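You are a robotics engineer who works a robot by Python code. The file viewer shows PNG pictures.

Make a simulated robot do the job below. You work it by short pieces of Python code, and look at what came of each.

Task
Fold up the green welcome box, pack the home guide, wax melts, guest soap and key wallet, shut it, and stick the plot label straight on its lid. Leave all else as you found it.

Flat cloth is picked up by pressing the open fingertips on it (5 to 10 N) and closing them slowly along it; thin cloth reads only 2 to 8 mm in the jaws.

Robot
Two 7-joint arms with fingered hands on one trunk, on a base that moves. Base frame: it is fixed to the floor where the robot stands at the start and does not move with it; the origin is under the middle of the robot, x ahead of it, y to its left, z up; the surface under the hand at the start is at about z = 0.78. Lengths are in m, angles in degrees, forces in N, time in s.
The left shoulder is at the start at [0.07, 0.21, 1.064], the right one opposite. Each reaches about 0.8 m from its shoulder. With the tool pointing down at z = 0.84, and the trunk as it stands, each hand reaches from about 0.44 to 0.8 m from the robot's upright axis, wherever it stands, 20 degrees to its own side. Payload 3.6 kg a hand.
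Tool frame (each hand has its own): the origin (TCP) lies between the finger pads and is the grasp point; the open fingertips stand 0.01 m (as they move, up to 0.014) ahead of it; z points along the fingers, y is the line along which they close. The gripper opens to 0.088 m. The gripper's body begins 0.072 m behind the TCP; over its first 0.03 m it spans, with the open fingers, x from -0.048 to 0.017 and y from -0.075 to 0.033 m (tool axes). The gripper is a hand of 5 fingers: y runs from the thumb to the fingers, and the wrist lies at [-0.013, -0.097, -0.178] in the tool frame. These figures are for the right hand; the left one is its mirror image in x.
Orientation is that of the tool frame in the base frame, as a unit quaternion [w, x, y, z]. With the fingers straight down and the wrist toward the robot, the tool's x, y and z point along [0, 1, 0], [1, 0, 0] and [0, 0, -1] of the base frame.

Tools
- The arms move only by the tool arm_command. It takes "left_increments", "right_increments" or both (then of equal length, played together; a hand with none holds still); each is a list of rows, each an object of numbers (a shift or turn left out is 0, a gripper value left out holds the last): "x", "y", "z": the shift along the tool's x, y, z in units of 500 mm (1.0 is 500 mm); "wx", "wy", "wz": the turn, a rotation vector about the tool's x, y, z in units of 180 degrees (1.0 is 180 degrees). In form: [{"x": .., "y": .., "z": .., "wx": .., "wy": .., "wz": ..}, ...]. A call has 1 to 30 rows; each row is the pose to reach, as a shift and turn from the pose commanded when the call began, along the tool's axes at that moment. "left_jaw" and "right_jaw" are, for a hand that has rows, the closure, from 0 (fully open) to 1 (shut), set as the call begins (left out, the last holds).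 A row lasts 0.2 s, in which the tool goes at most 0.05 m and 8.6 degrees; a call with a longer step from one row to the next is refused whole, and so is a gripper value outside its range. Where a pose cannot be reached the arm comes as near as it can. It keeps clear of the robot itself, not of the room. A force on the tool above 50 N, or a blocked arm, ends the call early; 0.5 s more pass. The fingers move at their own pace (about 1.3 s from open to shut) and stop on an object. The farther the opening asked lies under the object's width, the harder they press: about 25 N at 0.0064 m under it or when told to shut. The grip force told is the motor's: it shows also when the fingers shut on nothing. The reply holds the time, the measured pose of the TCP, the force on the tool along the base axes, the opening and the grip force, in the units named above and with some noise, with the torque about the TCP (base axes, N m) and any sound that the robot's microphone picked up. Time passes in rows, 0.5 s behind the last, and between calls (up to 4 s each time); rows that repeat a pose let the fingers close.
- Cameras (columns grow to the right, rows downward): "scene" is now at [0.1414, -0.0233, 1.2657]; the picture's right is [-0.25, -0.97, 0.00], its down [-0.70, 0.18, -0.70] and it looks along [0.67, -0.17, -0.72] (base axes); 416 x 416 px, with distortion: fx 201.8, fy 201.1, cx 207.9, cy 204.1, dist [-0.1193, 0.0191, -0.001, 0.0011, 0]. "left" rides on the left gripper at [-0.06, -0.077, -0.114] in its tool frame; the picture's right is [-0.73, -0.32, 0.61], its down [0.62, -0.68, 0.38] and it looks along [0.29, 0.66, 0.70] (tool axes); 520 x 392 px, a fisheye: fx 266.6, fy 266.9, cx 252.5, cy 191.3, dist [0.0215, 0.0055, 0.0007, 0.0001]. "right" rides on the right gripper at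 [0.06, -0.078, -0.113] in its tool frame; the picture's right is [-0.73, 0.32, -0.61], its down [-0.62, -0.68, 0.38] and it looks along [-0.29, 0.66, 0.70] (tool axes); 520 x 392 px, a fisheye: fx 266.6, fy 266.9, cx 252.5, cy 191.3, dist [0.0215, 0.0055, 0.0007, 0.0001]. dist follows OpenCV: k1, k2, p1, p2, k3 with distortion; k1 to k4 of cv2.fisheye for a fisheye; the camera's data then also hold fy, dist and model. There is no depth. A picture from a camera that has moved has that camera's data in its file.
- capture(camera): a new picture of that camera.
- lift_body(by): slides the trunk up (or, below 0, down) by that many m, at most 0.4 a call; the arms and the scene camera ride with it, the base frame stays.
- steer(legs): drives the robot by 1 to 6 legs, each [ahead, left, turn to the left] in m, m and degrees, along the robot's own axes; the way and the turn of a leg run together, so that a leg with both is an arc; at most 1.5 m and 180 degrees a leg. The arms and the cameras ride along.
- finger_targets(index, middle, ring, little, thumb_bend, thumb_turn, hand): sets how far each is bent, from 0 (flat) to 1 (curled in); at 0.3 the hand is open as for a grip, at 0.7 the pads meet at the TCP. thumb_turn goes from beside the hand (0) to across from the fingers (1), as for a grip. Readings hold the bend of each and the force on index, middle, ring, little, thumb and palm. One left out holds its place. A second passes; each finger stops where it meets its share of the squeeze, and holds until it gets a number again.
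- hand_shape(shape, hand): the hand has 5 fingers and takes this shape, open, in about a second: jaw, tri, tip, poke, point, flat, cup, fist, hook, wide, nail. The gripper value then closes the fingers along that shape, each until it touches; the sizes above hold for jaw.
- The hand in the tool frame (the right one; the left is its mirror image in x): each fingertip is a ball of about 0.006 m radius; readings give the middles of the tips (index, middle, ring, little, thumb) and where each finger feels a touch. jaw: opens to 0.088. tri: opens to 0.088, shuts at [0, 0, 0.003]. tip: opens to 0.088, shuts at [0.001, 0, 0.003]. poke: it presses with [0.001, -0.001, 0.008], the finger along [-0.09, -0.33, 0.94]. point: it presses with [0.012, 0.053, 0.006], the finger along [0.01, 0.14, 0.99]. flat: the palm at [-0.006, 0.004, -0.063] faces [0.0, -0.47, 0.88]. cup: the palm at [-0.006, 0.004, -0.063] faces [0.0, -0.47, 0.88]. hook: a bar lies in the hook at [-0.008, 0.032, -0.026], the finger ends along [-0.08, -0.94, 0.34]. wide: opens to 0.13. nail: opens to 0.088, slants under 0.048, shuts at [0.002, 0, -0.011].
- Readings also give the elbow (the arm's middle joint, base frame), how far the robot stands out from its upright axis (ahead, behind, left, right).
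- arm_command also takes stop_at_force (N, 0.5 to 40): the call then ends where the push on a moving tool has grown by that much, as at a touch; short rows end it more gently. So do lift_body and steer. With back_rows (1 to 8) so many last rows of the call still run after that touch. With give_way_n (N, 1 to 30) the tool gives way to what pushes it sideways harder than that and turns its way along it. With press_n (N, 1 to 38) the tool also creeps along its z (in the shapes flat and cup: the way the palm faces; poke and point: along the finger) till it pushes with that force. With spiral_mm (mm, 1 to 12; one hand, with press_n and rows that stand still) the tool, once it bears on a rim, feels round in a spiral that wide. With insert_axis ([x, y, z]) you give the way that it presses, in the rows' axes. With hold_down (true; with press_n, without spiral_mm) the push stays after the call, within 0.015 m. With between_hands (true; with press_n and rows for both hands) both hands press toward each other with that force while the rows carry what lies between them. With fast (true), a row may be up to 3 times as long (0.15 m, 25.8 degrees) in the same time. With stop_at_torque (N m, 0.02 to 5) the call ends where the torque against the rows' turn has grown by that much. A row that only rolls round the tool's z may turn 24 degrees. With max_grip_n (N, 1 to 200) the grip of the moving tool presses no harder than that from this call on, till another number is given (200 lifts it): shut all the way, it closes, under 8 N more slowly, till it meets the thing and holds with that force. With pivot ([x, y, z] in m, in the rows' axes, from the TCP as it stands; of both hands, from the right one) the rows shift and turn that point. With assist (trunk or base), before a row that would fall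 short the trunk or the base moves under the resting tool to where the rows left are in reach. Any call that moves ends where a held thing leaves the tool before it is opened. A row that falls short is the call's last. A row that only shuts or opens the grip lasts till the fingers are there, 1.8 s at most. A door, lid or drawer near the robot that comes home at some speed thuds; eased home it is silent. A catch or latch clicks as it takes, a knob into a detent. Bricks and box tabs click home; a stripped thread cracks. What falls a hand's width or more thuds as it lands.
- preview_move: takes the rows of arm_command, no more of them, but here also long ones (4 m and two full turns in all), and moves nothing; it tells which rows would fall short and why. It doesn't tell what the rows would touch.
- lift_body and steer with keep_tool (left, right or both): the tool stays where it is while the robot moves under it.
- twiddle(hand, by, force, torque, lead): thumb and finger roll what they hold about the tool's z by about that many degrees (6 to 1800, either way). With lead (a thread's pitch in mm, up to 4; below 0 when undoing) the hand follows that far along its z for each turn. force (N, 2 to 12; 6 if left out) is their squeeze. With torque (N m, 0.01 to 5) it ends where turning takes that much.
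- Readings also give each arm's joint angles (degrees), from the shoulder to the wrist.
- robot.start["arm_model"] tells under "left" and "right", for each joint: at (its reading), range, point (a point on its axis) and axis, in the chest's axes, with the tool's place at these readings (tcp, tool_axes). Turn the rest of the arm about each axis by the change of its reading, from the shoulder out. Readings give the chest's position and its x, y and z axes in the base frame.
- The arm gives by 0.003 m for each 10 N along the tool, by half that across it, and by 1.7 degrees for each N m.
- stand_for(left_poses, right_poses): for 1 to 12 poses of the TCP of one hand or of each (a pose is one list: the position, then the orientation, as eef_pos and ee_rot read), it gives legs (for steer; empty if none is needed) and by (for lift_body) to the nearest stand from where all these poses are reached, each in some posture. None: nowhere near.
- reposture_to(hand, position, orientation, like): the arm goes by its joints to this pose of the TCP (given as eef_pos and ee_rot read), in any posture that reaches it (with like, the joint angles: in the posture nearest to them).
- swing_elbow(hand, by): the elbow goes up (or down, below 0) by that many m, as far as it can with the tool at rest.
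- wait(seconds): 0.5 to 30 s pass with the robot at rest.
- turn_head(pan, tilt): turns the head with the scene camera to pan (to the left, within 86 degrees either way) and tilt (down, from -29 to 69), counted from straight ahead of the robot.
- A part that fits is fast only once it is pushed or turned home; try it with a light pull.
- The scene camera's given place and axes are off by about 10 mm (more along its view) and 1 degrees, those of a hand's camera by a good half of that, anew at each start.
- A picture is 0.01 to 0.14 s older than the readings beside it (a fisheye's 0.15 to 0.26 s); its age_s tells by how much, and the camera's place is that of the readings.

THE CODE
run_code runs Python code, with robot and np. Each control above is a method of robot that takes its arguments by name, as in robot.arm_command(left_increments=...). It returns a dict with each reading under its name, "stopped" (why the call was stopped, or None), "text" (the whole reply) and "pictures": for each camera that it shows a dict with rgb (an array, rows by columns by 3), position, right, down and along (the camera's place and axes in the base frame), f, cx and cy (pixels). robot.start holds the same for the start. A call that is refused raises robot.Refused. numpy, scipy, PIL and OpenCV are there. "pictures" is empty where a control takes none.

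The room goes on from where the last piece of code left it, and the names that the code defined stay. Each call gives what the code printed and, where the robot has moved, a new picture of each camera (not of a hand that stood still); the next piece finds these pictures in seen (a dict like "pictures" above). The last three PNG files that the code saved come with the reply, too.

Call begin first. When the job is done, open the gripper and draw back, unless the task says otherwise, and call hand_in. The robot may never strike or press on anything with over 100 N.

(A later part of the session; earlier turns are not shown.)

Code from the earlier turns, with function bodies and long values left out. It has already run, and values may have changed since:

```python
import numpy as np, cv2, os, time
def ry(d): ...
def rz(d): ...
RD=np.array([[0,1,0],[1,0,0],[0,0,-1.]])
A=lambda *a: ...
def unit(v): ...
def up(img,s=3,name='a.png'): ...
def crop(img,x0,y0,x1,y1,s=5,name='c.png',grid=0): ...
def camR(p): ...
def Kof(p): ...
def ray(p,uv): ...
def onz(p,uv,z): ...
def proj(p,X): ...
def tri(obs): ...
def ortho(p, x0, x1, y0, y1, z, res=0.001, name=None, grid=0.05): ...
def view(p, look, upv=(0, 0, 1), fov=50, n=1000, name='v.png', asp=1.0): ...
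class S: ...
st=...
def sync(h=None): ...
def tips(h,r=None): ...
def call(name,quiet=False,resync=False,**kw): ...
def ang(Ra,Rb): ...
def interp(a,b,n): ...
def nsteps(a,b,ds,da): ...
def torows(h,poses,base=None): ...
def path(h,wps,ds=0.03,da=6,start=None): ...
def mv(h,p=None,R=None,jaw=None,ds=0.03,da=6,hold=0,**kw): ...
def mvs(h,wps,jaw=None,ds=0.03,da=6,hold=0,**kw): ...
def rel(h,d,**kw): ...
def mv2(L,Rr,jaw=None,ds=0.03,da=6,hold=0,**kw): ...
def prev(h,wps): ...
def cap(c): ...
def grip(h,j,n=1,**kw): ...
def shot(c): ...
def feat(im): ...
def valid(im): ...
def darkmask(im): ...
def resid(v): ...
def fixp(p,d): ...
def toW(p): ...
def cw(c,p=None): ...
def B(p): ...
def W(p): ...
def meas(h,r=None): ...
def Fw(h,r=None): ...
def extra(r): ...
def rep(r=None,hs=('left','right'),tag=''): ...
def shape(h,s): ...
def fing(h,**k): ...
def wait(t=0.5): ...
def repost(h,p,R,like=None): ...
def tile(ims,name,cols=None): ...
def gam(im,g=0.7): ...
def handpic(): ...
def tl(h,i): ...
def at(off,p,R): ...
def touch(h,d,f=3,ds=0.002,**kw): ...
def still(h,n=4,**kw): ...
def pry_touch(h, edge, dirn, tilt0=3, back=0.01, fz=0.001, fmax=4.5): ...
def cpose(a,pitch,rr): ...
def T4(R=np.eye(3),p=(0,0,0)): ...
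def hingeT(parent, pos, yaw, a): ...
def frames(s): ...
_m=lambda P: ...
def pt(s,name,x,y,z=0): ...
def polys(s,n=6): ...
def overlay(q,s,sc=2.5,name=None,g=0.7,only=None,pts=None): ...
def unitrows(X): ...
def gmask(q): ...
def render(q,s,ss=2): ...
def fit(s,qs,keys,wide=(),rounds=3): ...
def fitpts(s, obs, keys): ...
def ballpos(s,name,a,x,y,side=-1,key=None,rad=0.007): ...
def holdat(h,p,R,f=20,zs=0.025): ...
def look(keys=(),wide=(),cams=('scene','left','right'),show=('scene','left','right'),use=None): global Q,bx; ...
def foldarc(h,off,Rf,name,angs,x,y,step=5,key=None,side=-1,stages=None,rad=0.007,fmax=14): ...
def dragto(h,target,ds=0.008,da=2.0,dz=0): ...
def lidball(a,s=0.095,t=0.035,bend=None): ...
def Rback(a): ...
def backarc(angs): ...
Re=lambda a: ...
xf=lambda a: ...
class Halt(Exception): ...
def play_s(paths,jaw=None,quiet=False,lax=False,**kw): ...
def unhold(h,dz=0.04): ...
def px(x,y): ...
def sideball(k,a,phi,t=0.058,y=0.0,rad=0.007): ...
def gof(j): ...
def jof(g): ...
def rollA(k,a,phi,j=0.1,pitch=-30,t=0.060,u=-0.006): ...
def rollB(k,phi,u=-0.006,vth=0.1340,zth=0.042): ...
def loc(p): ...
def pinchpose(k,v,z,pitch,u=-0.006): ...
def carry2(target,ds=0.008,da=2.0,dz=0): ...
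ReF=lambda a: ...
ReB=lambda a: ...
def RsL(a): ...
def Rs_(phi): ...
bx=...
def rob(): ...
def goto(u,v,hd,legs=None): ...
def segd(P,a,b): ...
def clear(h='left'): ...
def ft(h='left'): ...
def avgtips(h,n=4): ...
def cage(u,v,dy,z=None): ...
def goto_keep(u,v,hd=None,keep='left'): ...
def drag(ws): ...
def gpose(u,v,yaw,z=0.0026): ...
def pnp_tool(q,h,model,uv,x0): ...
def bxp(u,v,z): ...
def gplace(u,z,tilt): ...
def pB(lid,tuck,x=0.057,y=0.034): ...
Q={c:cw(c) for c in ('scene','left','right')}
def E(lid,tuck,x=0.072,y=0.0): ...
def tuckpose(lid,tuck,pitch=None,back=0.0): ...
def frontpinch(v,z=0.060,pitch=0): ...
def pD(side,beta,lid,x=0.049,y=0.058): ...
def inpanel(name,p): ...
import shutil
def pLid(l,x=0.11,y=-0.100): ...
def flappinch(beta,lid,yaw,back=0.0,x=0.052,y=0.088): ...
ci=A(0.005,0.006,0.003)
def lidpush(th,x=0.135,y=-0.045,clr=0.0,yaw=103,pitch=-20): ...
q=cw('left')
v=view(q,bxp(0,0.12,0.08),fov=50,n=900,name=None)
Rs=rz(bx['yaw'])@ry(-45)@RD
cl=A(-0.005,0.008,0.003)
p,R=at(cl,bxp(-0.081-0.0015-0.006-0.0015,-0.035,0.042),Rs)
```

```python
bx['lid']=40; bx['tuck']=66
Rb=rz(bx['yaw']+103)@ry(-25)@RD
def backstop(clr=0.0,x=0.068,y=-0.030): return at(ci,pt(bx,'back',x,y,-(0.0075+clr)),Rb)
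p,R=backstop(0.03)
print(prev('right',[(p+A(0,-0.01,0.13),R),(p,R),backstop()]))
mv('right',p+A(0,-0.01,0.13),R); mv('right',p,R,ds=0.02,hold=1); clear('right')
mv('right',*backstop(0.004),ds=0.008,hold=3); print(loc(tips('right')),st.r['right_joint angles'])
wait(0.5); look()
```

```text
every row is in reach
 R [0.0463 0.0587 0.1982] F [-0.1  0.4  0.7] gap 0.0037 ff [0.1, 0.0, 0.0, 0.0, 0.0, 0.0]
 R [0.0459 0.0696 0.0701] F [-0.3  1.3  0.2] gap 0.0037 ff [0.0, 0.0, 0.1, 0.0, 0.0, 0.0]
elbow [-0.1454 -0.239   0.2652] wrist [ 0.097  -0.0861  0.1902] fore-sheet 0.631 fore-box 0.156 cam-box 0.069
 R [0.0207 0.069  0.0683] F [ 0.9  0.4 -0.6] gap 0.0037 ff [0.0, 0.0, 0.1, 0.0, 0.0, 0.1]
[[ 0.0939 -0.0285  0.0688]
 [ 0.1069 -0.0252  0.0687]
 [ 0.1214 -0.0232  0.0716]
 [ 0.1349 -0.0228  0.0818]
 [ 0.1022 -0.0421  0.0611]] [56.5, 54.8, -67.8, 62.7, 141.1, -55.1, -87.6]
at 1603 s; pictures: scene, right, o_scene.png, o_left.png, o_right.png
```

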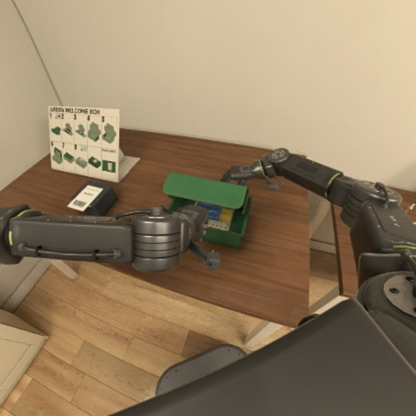

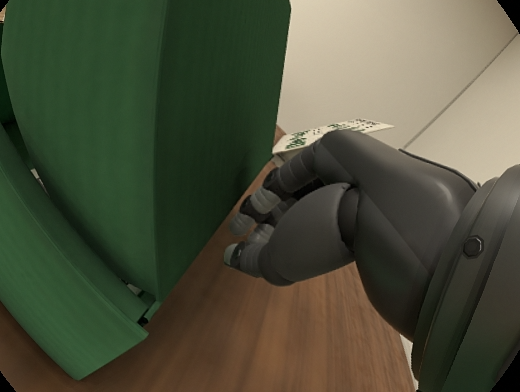

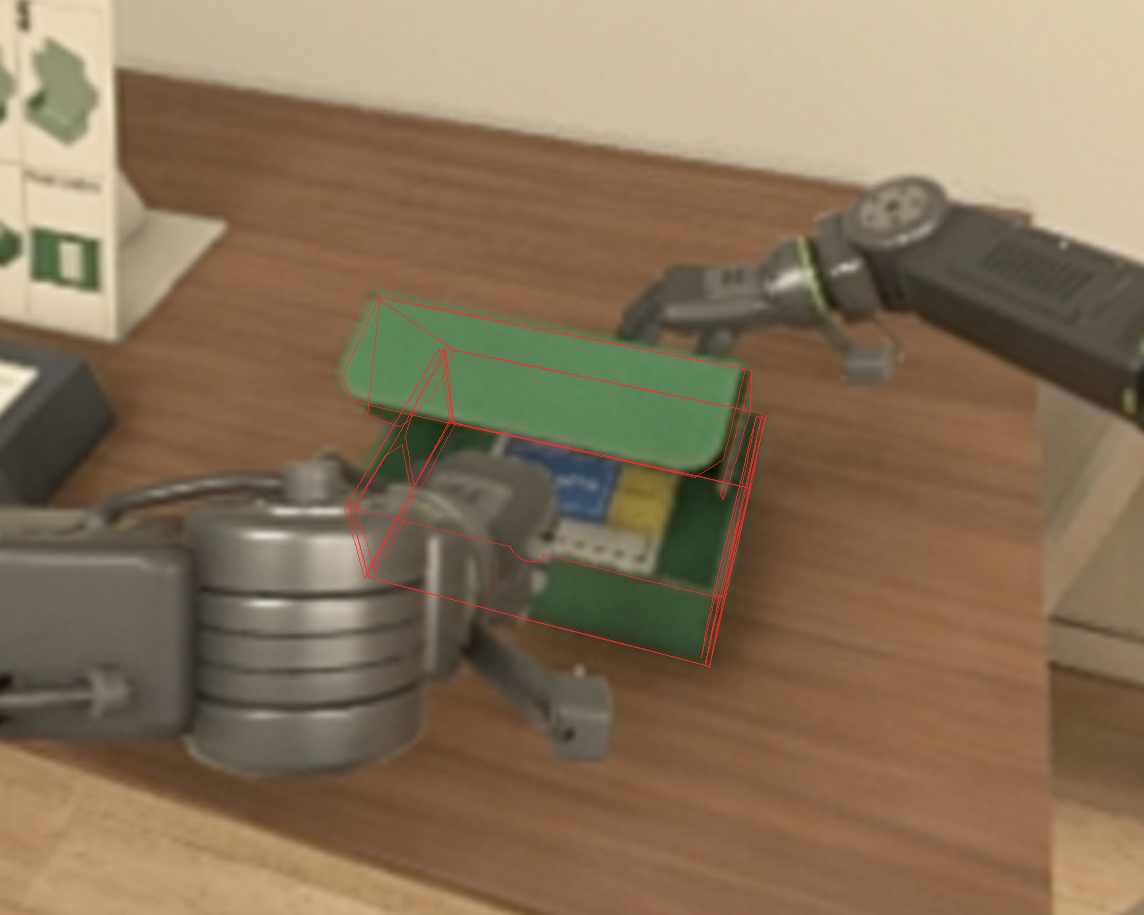

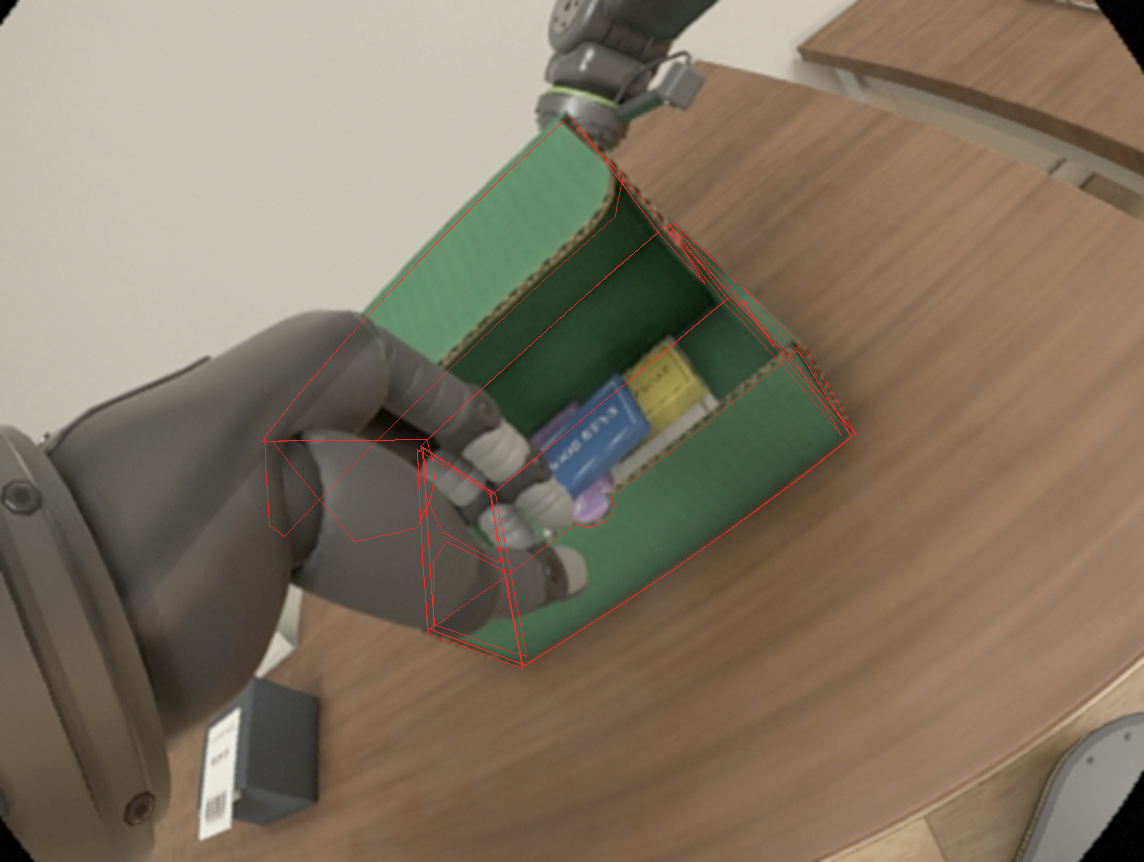

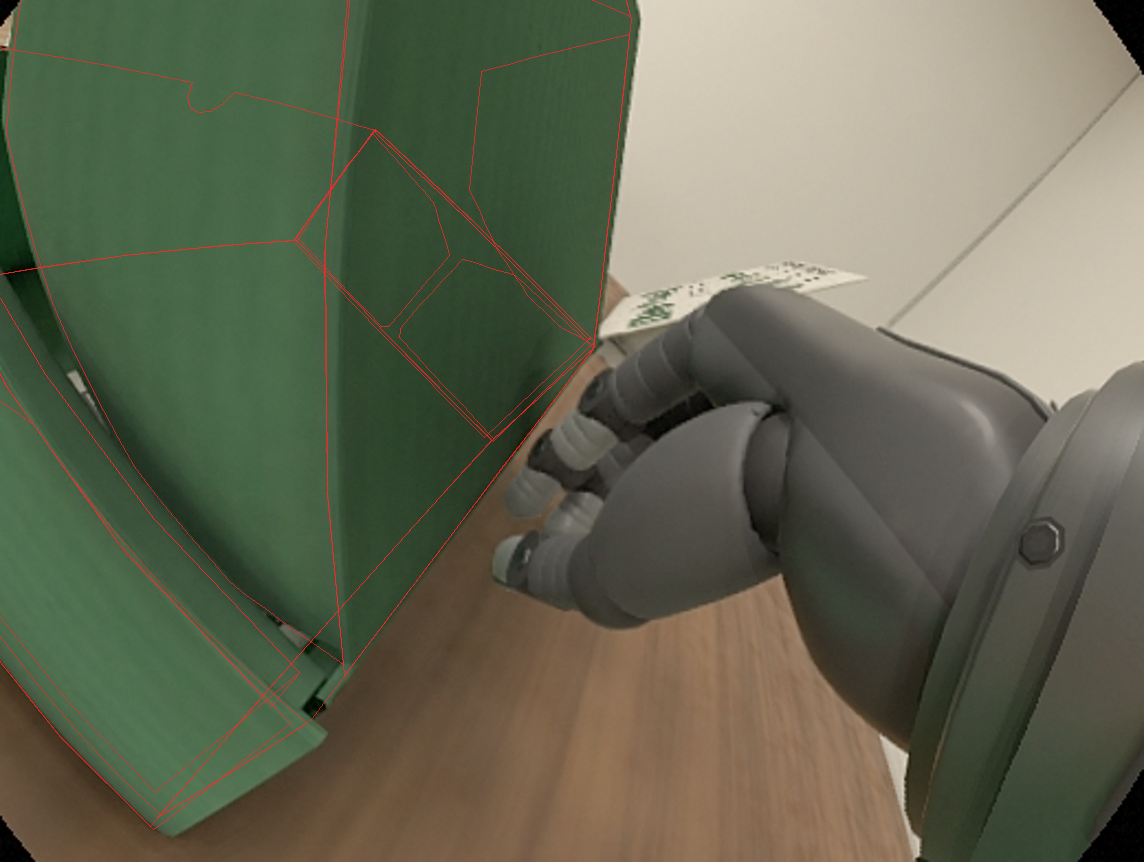

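```python
bx['lid']=38.5; bx['tuck']=65
for c in (0.0025,0.0012,0.0,-0.001):
    mv('right',*backstop(c),hold=3,quiet=True); ffs=st.r['right_finger forces']
    print(c,loc(tips('right'))[0],ffs)
    if max(ffs)>0.5: break
print([k+': '+str(st.r[k]) for k in st.r if 'touch' in k]); print(st.r['text'][-900:])
YT=-0.030
def corner(th,ta,x=0.045,r=0.120,clrT=0.0,clrF=0.0,rad=0.0075):
    s={**bx,'lid':180-bx['back']-th,'tuck':ta}
    T=pt(s,'tuck',x,YT,-(rad+clrT)); F=pt(s,'lid',r,YT,-(rad+clrF)); d=F-T
    dl=d@rz(bx['yaw']); pitch=-np.degrees(np.arctan2(dl[2],dl[0])); g=np.linalg.norm(d)/2
    R=rz(bx['yaw'])@ry(pitch)@RD
    zt=np.interp(g,[0.0065,0.02,0.035,0.05],[0.003,0.005,0.005,0.002])
    return at(A(0,0,zt),(T+F)/2,R),jof(g),pitch
for th,ta in [(53,65),(44,65),(35,65),(33,75),(31,85),(29,95),(28,100),(27,104),(22,103),(19,102)]:
    (p,R),j,pi_=corner(th,ta); s={**bx,'lid':180-bx['back']-th,'tuck':ta}
    print(th,ta,loc(p),round(j,2),round(pi_,1),'tip',loc(pt(s,'tuck',0.072,0)))
for j in (0.2,0.3,0.42):
    grip('left',j,10,quiet=True); print(j,ft('left').round(4).tolist())
```

```text
0.0025 [ 0.0932 -0.0283  0.069 ] [0.0, 0.1, 0.1, 0.0, 0.0, 0.0]
0.0012 [ 0.0908 -0.028   0.0704] [0.1, 0.0, 0.0, 0.1, 0.0, 0.1]
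0.0 [ 0.0904 -0.028   0.0713] [0.8, 0.1, 0.0, 0.1, 0.0, 0.0]
['right_touch: [[0.0107, 0.014, -0.0031], None, None, None, None]']
right_mean force: [0.4, 0.24, 0.07]
right_wrist_torque: [0.02, 0.03, 0.01]
right_finger_gap: 0.0037
right_grip_force: 0.0
right_shape: jaw
right_bend: [0.68, 0.68, 0.68, 0.68, 0.69, 1.0]
right_finger forces: [0.8, 0.1, 0.0, 0.1, 0.0, 0.0]
right_fingertips: [[0.0051, 0.0078, 0.0031], [-0.0083, 0.008, 0.0033], [-0.0229, 0.0079, 0.0], [-0.0361, 0.0097, -0.0104], [0.0002, -0.0091, 0.0037]]
right_touch: [[0.0107, 0.014, -0.0031], -, -, -, -]
right_joint angles: [56.2, 55.5, -67.8, 64.5, 140.9, -54.1, -87.0]
right_elbow: [0.5228, -0.664, 1.0477]
right joints allow a turn about the tool's z of: [40.0, -30.0]
trunk travel left (down, up): [-0.686, 0.254]
robot x, y, heading: [0.0362, -0.522, 45.4]
stands out: [0.635, 0.267, 0.316, 0.519]
chest position: [0.0383, -0.5198, 1.149]
chest axes: [[0.7025, 0.7117, -0.0031], [-0.7117, 0.7025, 0.0015], [0.0033, 0.0012, 1.0]]
head pan, tilt: [-22.0, 48.0]
53 65 [-0.019  -0.03    0.1963] 0.23 18.6 tip [-0.083  -0.      0.1923]
44 65 [-0.036  -0.03    0.1788] 0.23 9.6 tip [-0.0986 -0.      0.1648]
35 65 [-0.0501 -0.03    0.1588] 0.23 0.6 tip [-0.1097 -0.      0.1352]
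33 75 [-0.0514 -0.03    0.1509] 0.27 -6.8 tip [-0.104  -0.      0.1184]
31 85 [-0.0517 -0.03    0.1433] 0.31 -14.2 tip [-0.0957 -0.      0.1036]
29 95 [-0.0513 -0.03    0.1362] 0.36 -21.6 tip [-0.0855 -0.      0.0912]
28 100 [-0.0508 -0.03    0.1328] 0.39 -25.3 tip [-0.0798 -0.      0.0861]
27 104 [-0.0504 -0.03    0.1297] 0.41 -28.5 tip [-0.075  -0.      0.0819]
22 103 [-0.0546 -0.03    0.1179] 0.4 -33.0 tip [-0.0759 -0.      0.0683]
19 102 [-0.0568 -0.03    0.1108] 0.4 -35.4 tip [-0.0763 -0.      0.0601]
0.2 [[-0.0045, 0.0411, 0.004], [0.009, 0.0413, 0.003], [0.0232, 0.0418, -0.0004], [0.0361, 0.04, -0.0126], [-0.0002, -0.0423, 0.0019]]
0.3 [[-0.0047, 0.0369, 0.0041], [0.0085, 0.0377, 0.003], [0.0225, 0.037, 0.0004], [0.036, 0.0372, -0.0115], [0.0002, -0.0379, 0.0031]]
0.42 [[-0.0047, 0.0306, 0.0033], [0.0095, 0.0315, 0.0026], [0.0229, 0.032, -0.0004], [0.0359, 0.0332, -0.0094], [-0.0002, -0.0315, 0.0028]]
at 1614 s; pictures: scene, right, left
```

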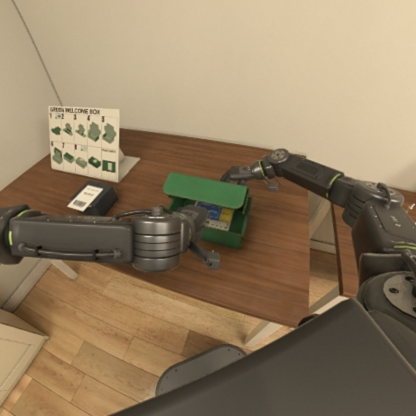

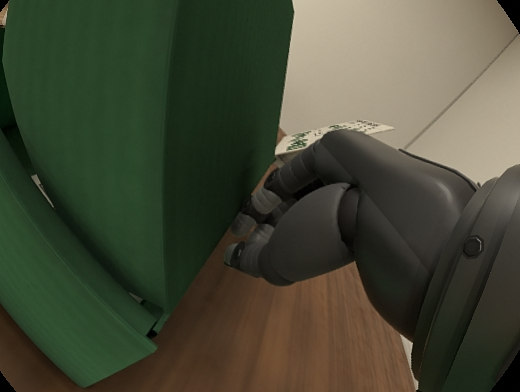

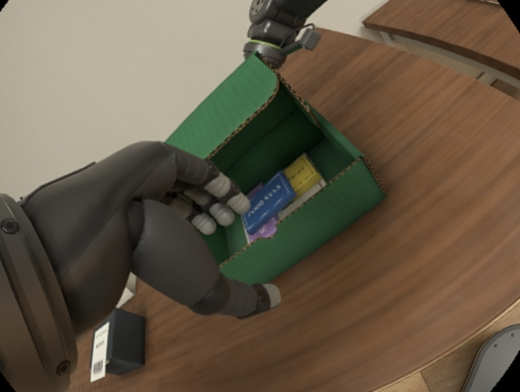

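```python
mv('right',*backstop(0.002),quiet=True); mv('right',*backstop(0.002,x=0.060),hold=1,quiet=True); mv('right',*backstop(0.0003,x=0.060),hold=3)
print(loc(tips('right'))[0],st.r.get('right_touch'))
def corner(th,ta,x=0.045,r=0.120,clrT=0.0,clrF=0.0,rad=0.0075):
    s={**bx,'lid':180-bx['back']-th,'tuck':ta}
    T=pt(s,'tuck',x,YT,-(rad+clrT)); F=pt(s,'lid',r,YT,-(rad+clrF)); d=F-T
    dl=d@rz(bx['yaw']); pitch=-np.degrees(np.arctan2(dl[2],dl[0])); g=np.linalg.norm(d)/2
    R=rz(bx['yaw'])@ry(pitch)@RD
    return at(A(0,0,0.003),(T+F)/2,R),float(np.clip((0.051-g)/0.046,0,1)),pitch
seq=[(48,65),(44,65),(35,65),(33,75),(31,85),(29,95),(27,104),(19,102)]
(p,R),j,_=corner(48,65)
print(prev('left',[(A(-0.22,0.075,0.26),RD),(p+A(0,0,0.05),R)]+[corner(*s)[0] for s in seq]))
```

```text
R [0.0164 0.0697 0.0628] F [ 1.2  0.3 -0.4] gap 0.0034 ff [1.3, 0.0, 0.0, 0.1, 0.0, 0.1]
[ 0.089  -0.0273  0.0631] [[0.0118, 0.0177, -0.0087], None, None, None, None]
every row is in reach
at 1616 s; pictures: scene, right
```

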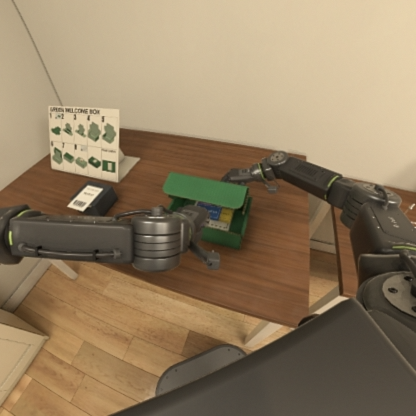

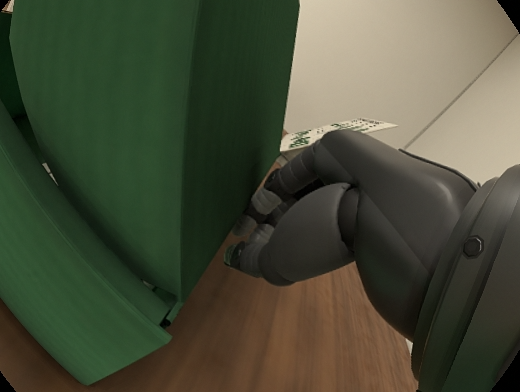

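```python
def state(tag=''):
    tl_=loc(tips('left')); tr=loc(tips('right'))[0]
    O=pt(bx,'lid',0,0); O=loc(O)
    f=tl_[:2].mean(0); d=f-O; rr=np.hypot(d[0],d[2]); th=np.degrees(np.arctan2(d[2],-d[0])-np.arcsin(0.0075/rr))
    H=O+0.16*A(-np.cos(np.radians(th)),0,np.sin(np.radians(th))); e=tl_[4]-H; xx=np.hypot(e[0],e[2])
    ta=th+np.degrees(np.arctan2(-e[2],-e[0])+np.arcsin(0.0075/xx))
    tip=H+0.072*A(-np.cos(np.radians(ta-th)),0,-np.sin(np.radians(ta-th)))
    print(tag,'th %.1f tau %.1f r %.3f x %.3f tip(%.4f,%.4f)'%(th,ta,rr,xx,tip[0],tip[2]),'Lff',st.r['left_finger forces'],'Rff',st.r['right_finger forces'][0],'Ru %.4f'%tr[0],'FL',Fw('left').round(1))
    return th,ta
(p,R),j,_=corner(50,65,clrT=0.004)
mv('left',A(-0.22,0.075,0.26),RD,jaw=j); mv('left',p+A(0,0,0.035),R,hold=2); clear('left')
mv('left',p+A(0,0,0.010),R,ds=0.008,hold=2); state()
for th in (50,45,40,35):
    (p,R),j,_=corner(th,65,clrT=0.002)
    mv('left',p,R,ds=0.005,da=3,hold=2,quiet=True); t,_=state(th)
bx['lid']=180-bx['back']-t
wait(0.5); look(show=('scene','left'))
```

```text
L [-0.2192  0.0741  0.2621] F [0.1 0.5 0.5] gap 0.0692 ff [0.0, 0.0, 0.0, 0.0, 0.0, 0.0]
 L [-0.1045  0.074   0.2301] F [ 0.1 -0.9  0.6] gap 0.0692 ff [0.0, 0.0, 0.0, 0.0, 0.1, 0.0]
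elbow [-0.4142  0.2137  0.4169] wrist [-0.1421  0.0867  0.4293] fore-sheet 0.560 fore-box 0.228 cam-box 0.162
 L [-0.1056  0.0747  0.2042] F [ 0.2  0.7 -0.6] gap 0.0692 ff [0.1, 0.0, 0.0, 0.1, 0.0, 0.0]
 th 53.1 tau 53.7 r 0.131 x 0.054 tip(-0.0844,0.2066) Lff [0.1, 0.0, 0.0, 0.1, 0.0, 0.0] Rff 0.3 Ru 0.0888 FL [ 0.2  0.7 -0.6]
50 th 50.4 tau 60.5 r 0.122 x 0.047 tip(-0.0891,0.1902) Lff [0.3, 0.1, 0.1, 0.0, 0.1, 0.0] Rff 0.1 Ru 0.0894 FL [0.4 0.3 0.3]
45 th 45.0 tau 60.0 r 0.122 x 0.047 tip(-0.0989,0.1740) Lff [0.1, 0.1, 0.1, 0.0, 0.4, 0.0] Rff 0.1 Ru 0.0894 FL [ 0.5 -0.   1.1]
40 th 40.5 tau 59.5 r 0.122 x 0.047 tip(-0.1060,0.1600) Lff [0.4, 0.4, 0.0, 0.0, 0.4, 0.0] Rff 0.3 Ru 0.0900 FL [-0.4  0.4  1.1]
35 th 36.2 tau 60.3 r 0.122 x 0.048 tip(-0.1112,0.1445) Lff [0.6, 0.4, 0.0, 0.0, 0.6, 0.0] Rff 0.3 Ru 0.0888 FL [ 0.9 -0.5  1. ]
at 1626 s; pictures: scene, left, o_scene.png, o_left.png
```

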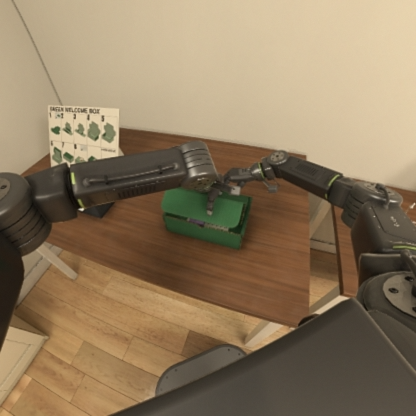

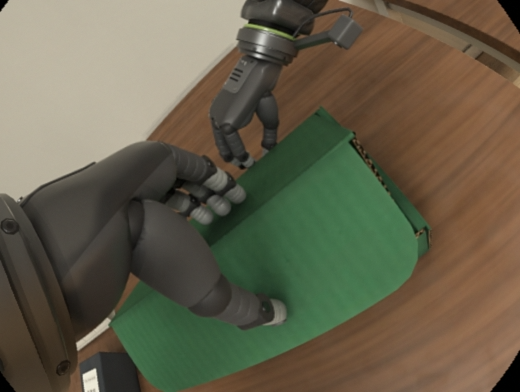

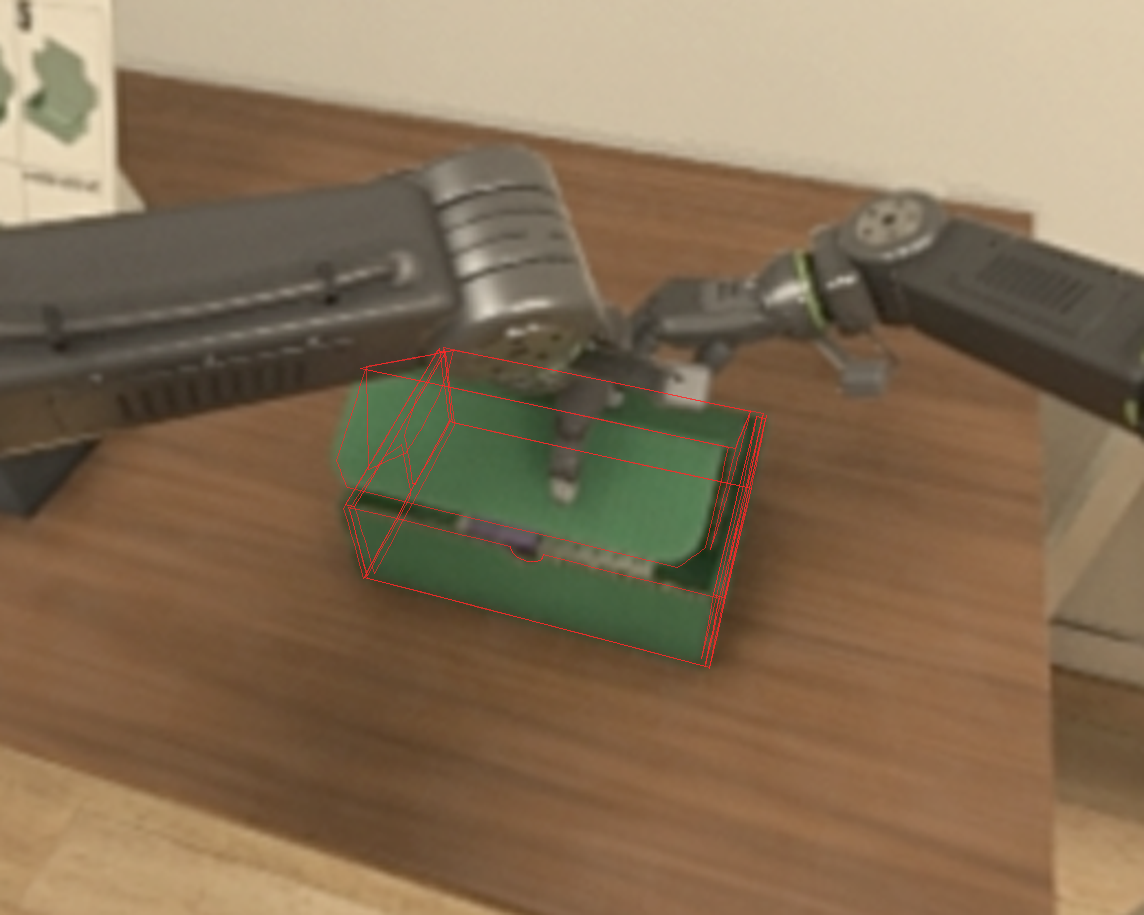

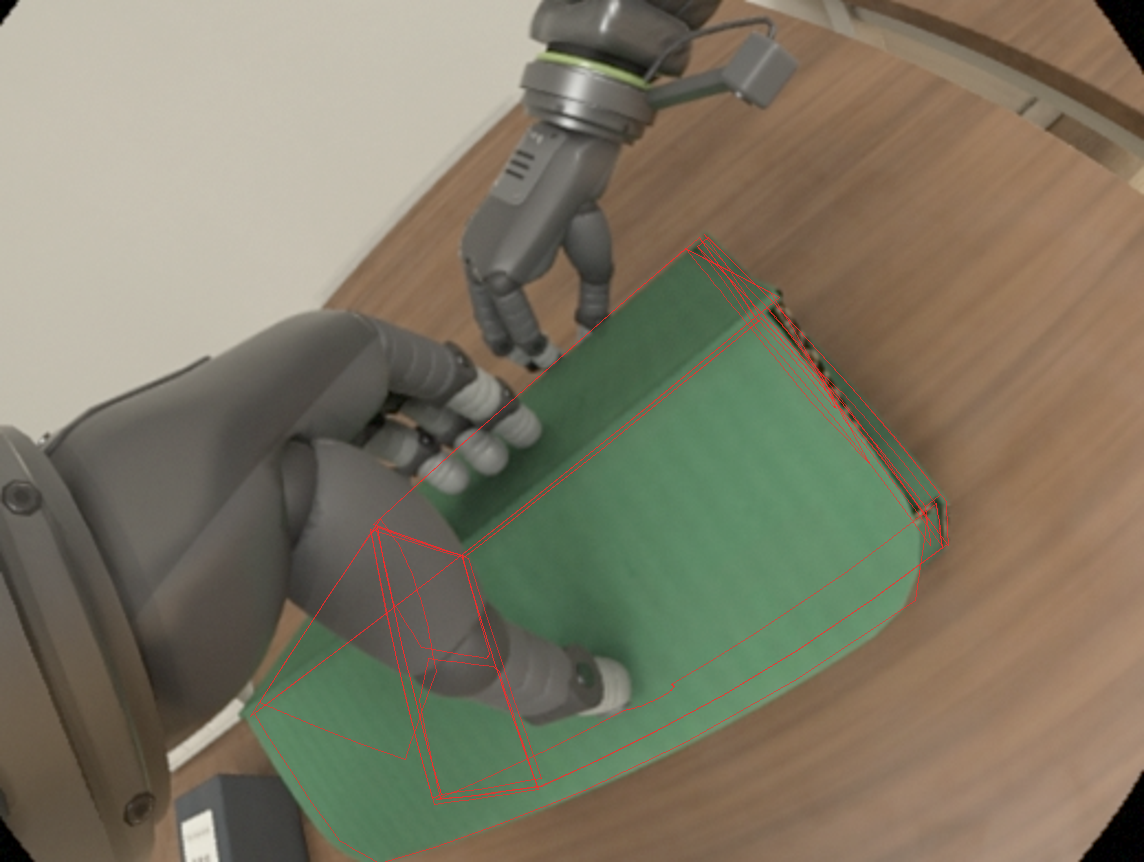

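```python
for th,ta in [(33.5,73),(32,82),(30,92)]:
    (p,R),j,_=corner(th,ta)
    mv('left',p,R,jaw=j,ds=0.004,da=2,hold=6,quiet=True); t,a=state((th,ta,round(j,2)))
    print('   ',st.r.get('left_touch'),extra(st.r)[:0])
bx['lid']=180-bx['back']-t; bx['tuck']=a
wait(0.5); look(show=('scene','left','right'))
```

```text
(33.5, 73, 0.27) th 33.3 tau 72.3 r 0.121 x 0.043 tip(-0.1059,0.1220) Lff [0.1, 0.1, 0.0, 0.0, 0.9, 0.1] Rff 0.4 Ru 0.0888 FL [-0.3  0.3  1.8]
    [None, None, None, None, [-0.0006, -0.0341, 0.0071]] 
(32, 82, 0.3) th 31.5 tau 79.3 r 0.121 x 0.042 tip(-0.1011,0.1096) Lff [0.0, 0.0, 0.1, 0.0, 1.8, 0.1] Rff 0.3 Ru 0.0888 FL [-1.7 -0.3  1.5]
    [None, None, None, None, [-0.0002, -0.0328, 0.0067]] 
(30, 92, 0.35) th 30.0 tau 90.2 r 0.121 x 0.045 tip(-0.0906,0.0968) Lff [0.0, 0.0, 0.1, 0.1, 3.6, 0.1] Rff 2.6 Ru 0.0900 FL [-3.7 -0.1  1.8]
    [None, None, None, None, [0.0005, -0.032, 0.0058]]
at 1633 s; pictures: scene, left, o_scene.png, o_left.png, o_right.png
```

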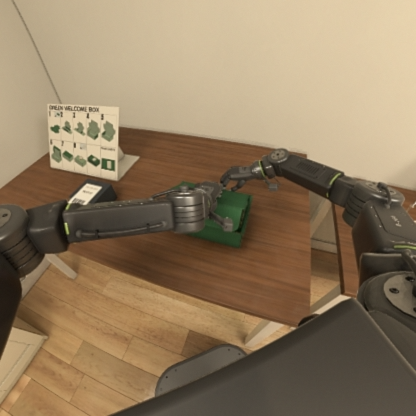

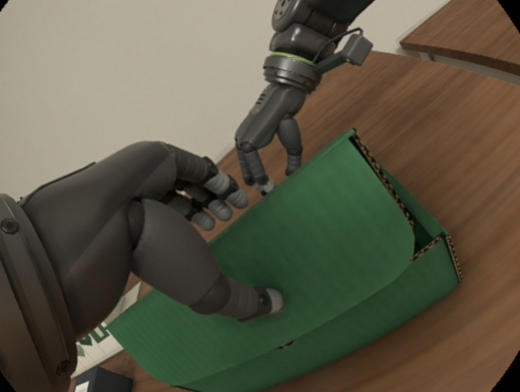

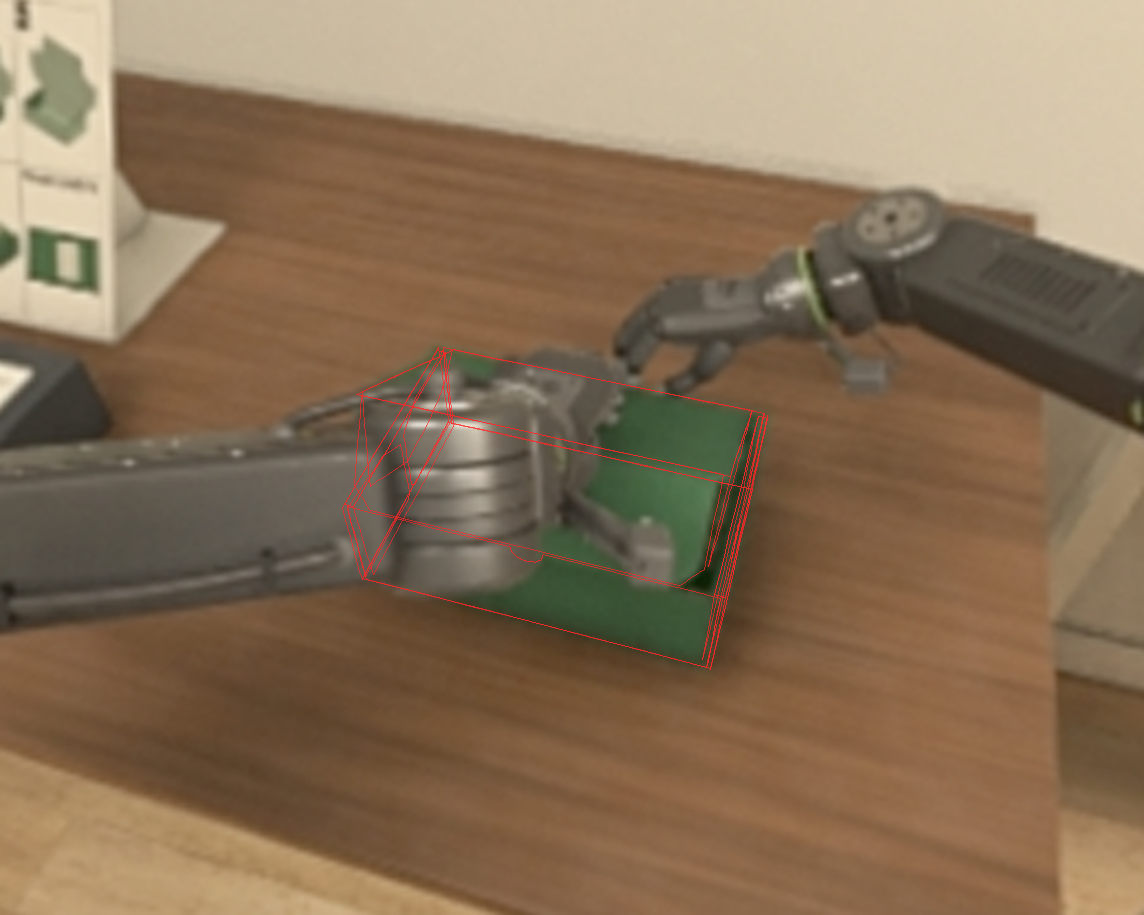

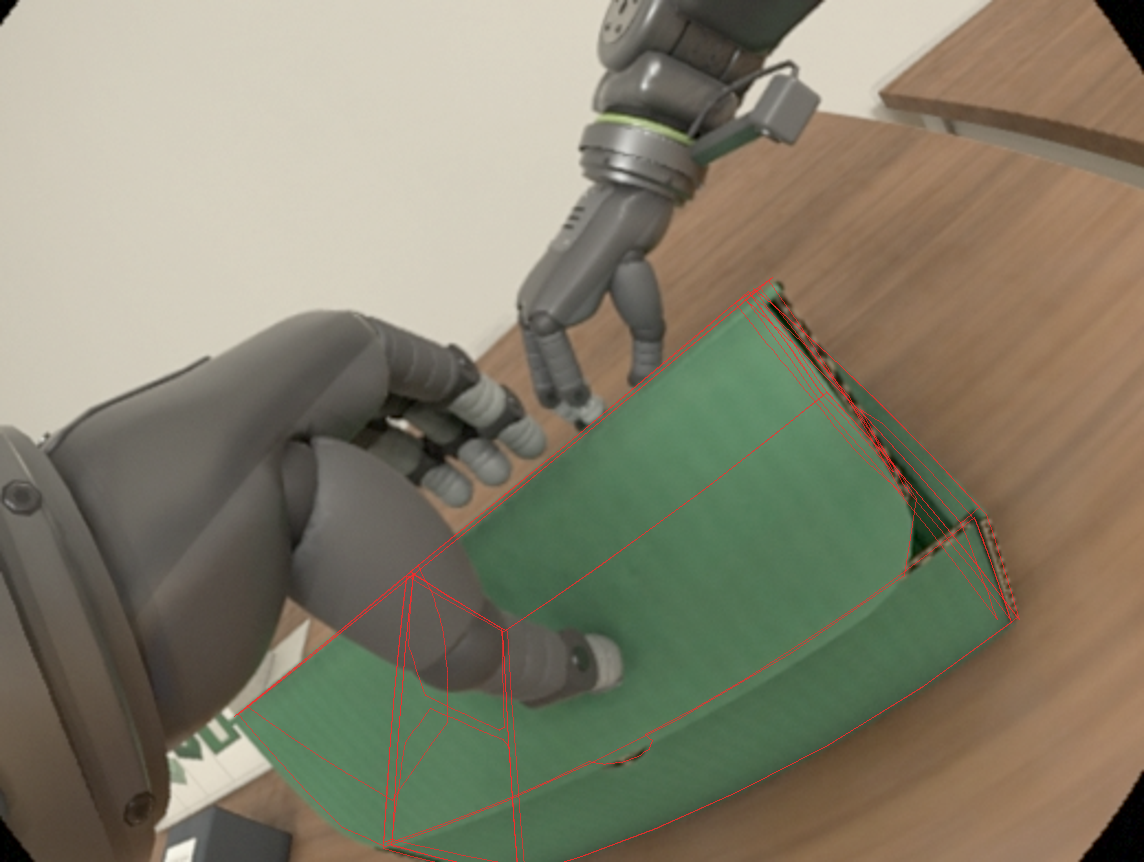

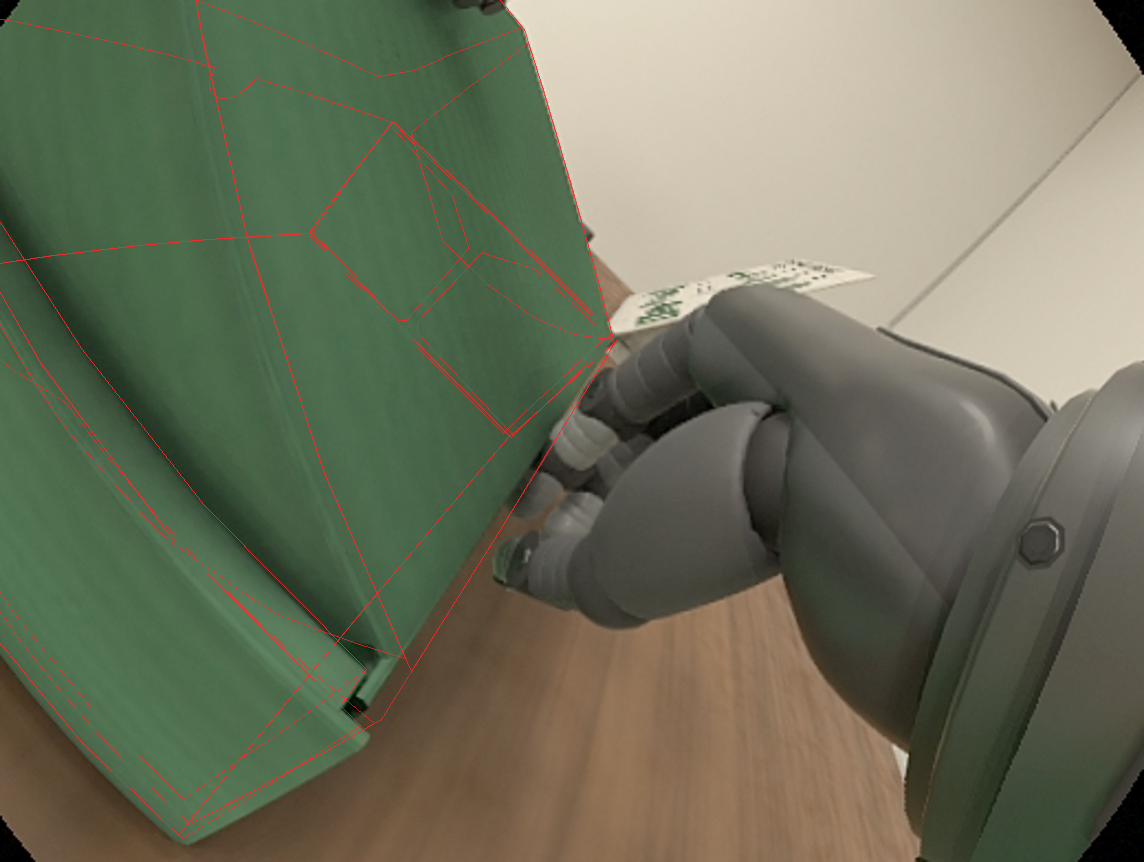

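```python
rel('right',rz(bx['yaw'])@A(0.002,0,0),hold=1,quiet=True)
for th,ta in [(29.5,96),(29,101)]:
    (p,R),j,_=corner(th,ta)
    jj=j if abs(j-0.35)>0.035 else None
    if jj is None: p=p+R@A(0,0.046*(j-0.35),0)
    mv('left',p,R,jaw=jj,ds=0.003,da=2,hold=6,quiet=True); t,a=state((th,ta,round(j,2),jj is not None))
bx['lid']=180-bx['back']-t; bx['tuck']=a
wait(0.5); look(show=('left','right'))
v=view(Q['left'],bxp(-0.078,-0.075,0.085),fov=60,n=1000,name=None); up(gam(v['rgb']),1,'z_left.png')
```

```text
(29.5, 96, 0.37, False) th 30.1 tau 93.1 r 0.120 x 0.046 tip(-0.0874,0.0955) Lff [0.0, 0.0, 0.0, 0.1, 3.4, 0.0] Rff 1.3 Ru 0.0899 FL [-3.6  0.1  0.7]
(29, 101, 0.39, True) th 29.4 tau 96.9 r 0.123 x 0.045 tip(-0.0832,0.0915) Lff [0.0, 0.0, 0.0, 0.0, 3.7, 0.0] Rff 2.4 Ru 0.0905 FL [-4.3  0.2  1.9]
at 1639 s; pictures: scene, left, o_left.png, o_right.png, z_left.png
```

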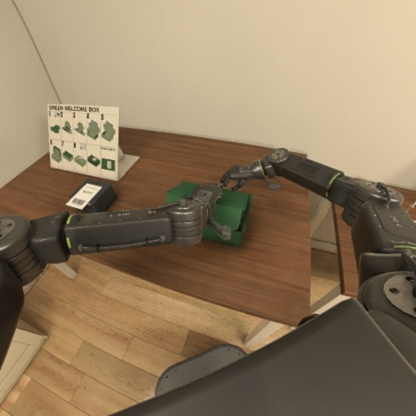

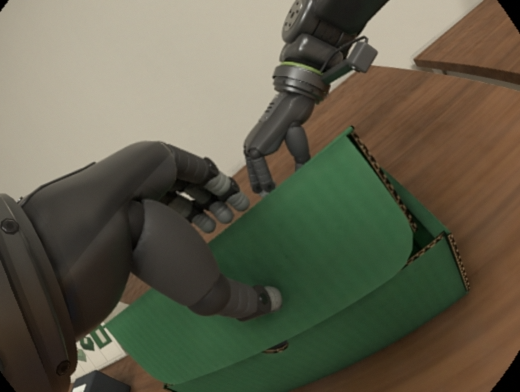

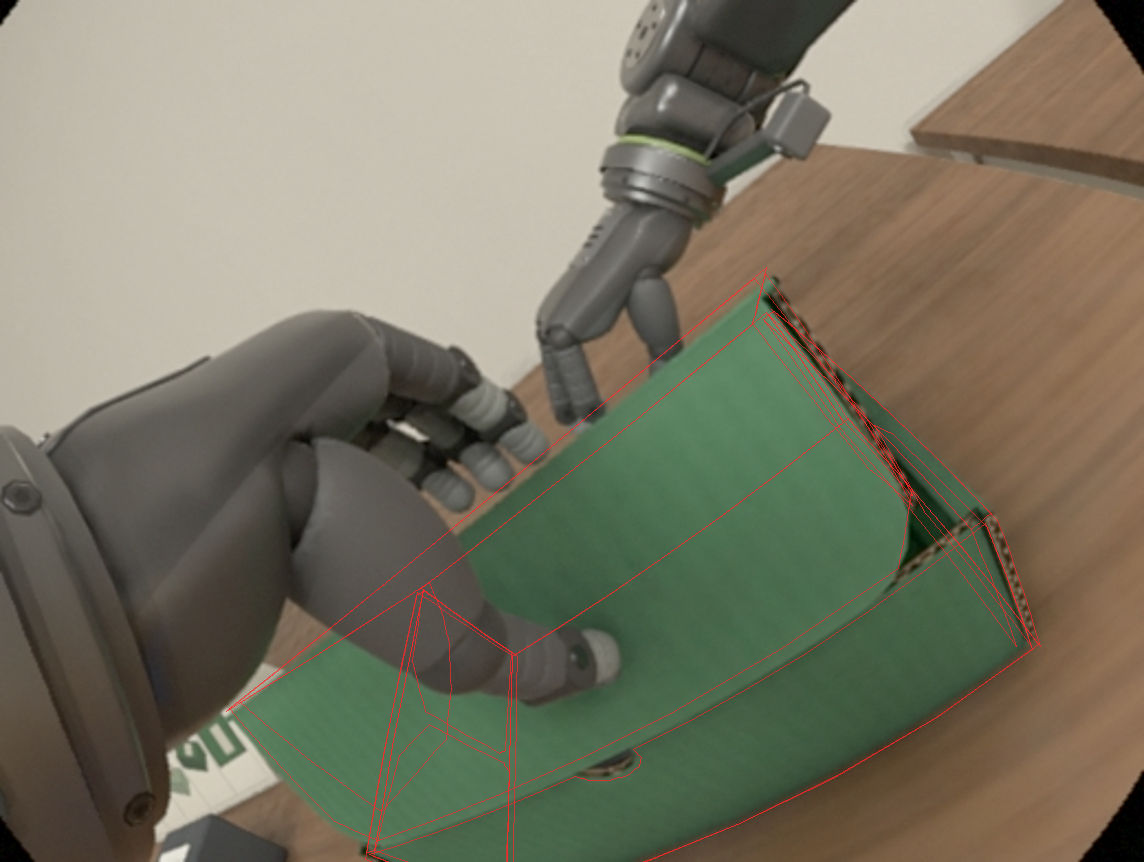

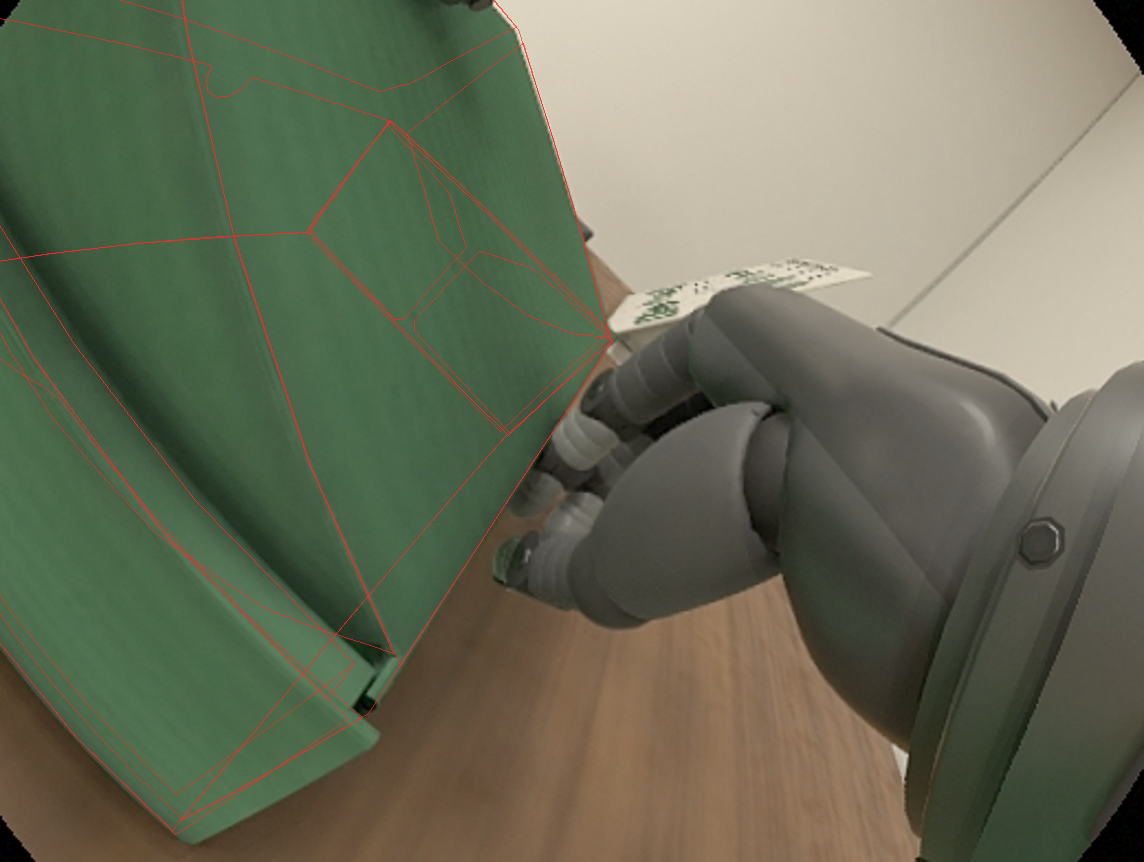

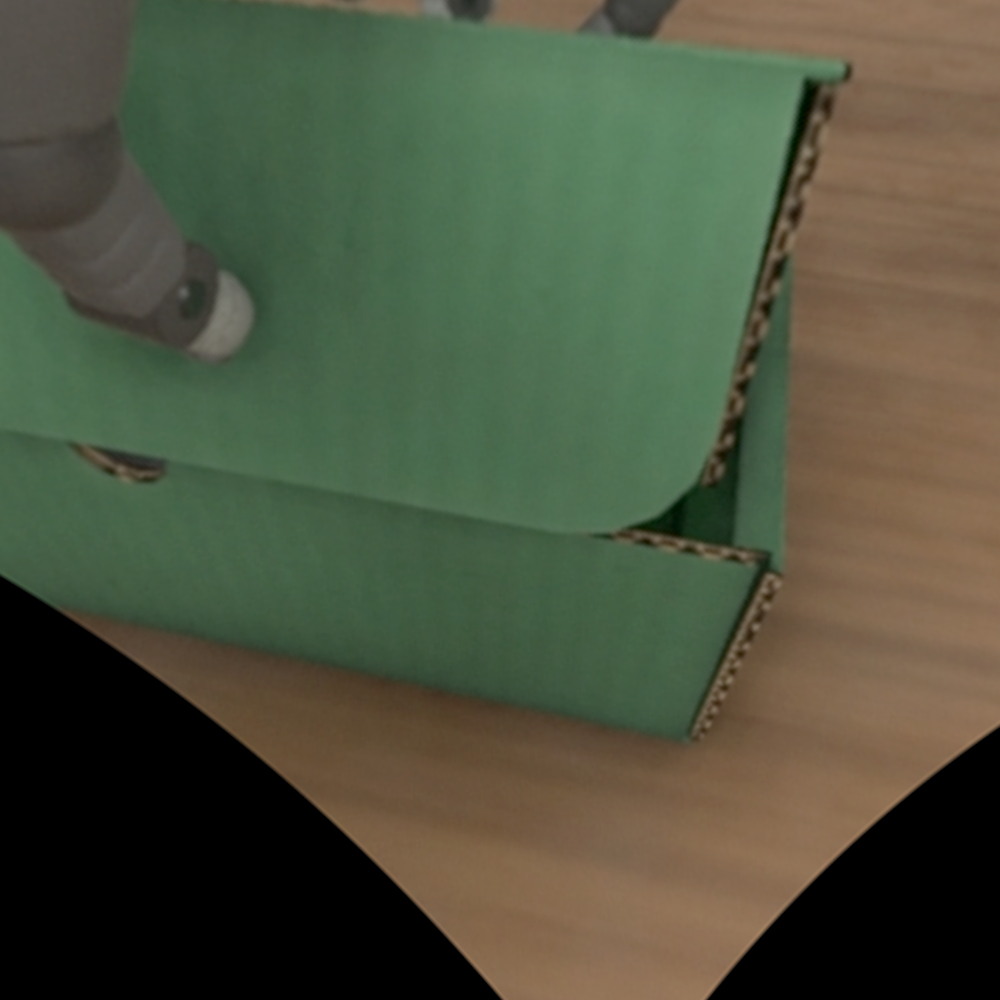

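```python
ims=[]
def zl():
    wait(0.5); q=cw('left'); v=view(q,bxp(-0.078,-0.065,0.095),fov=62,n=760,name=None,asp=0.75); return q,gam(v['rgb'])
for i in range(2):
    rel('left',rz(bx['yaw'])@A(0.96,0,-0.28)*0.0036,ds=0.002,hold=4,quiet=True); t,a=state(i)
    q,im=zl(); ims.append(im)
tile(ims,'z_left.png',cols=2)
bx['lid']=180-bx['back']-28.6; bx['tuck']=a-2
look(show=('left','right'))
```

```text
0 th 29.6 tau 103.3 r 0.119 x 0.045 tip(-0.0756,0.0894) Lff [0.0, 0.0, 0.0, 0.0, 3.4, 0.0] Rff 1.2 Ru 0.0906 FL [-2.9  0.4  1.4]
1 th 30.0 tau 107.0 r 0.114 x 0.047 tip(-0.0710,0.0894) Lff [0.0, 0.0, 0.0, 0.1, 3.8, 0.0] Rff 3.2 Ru 0.0893 FL [-3.5 -0.5  1.4]
at 1642 s; pictures: scene, left, z_left.png, o_left.png, o_right.png
```

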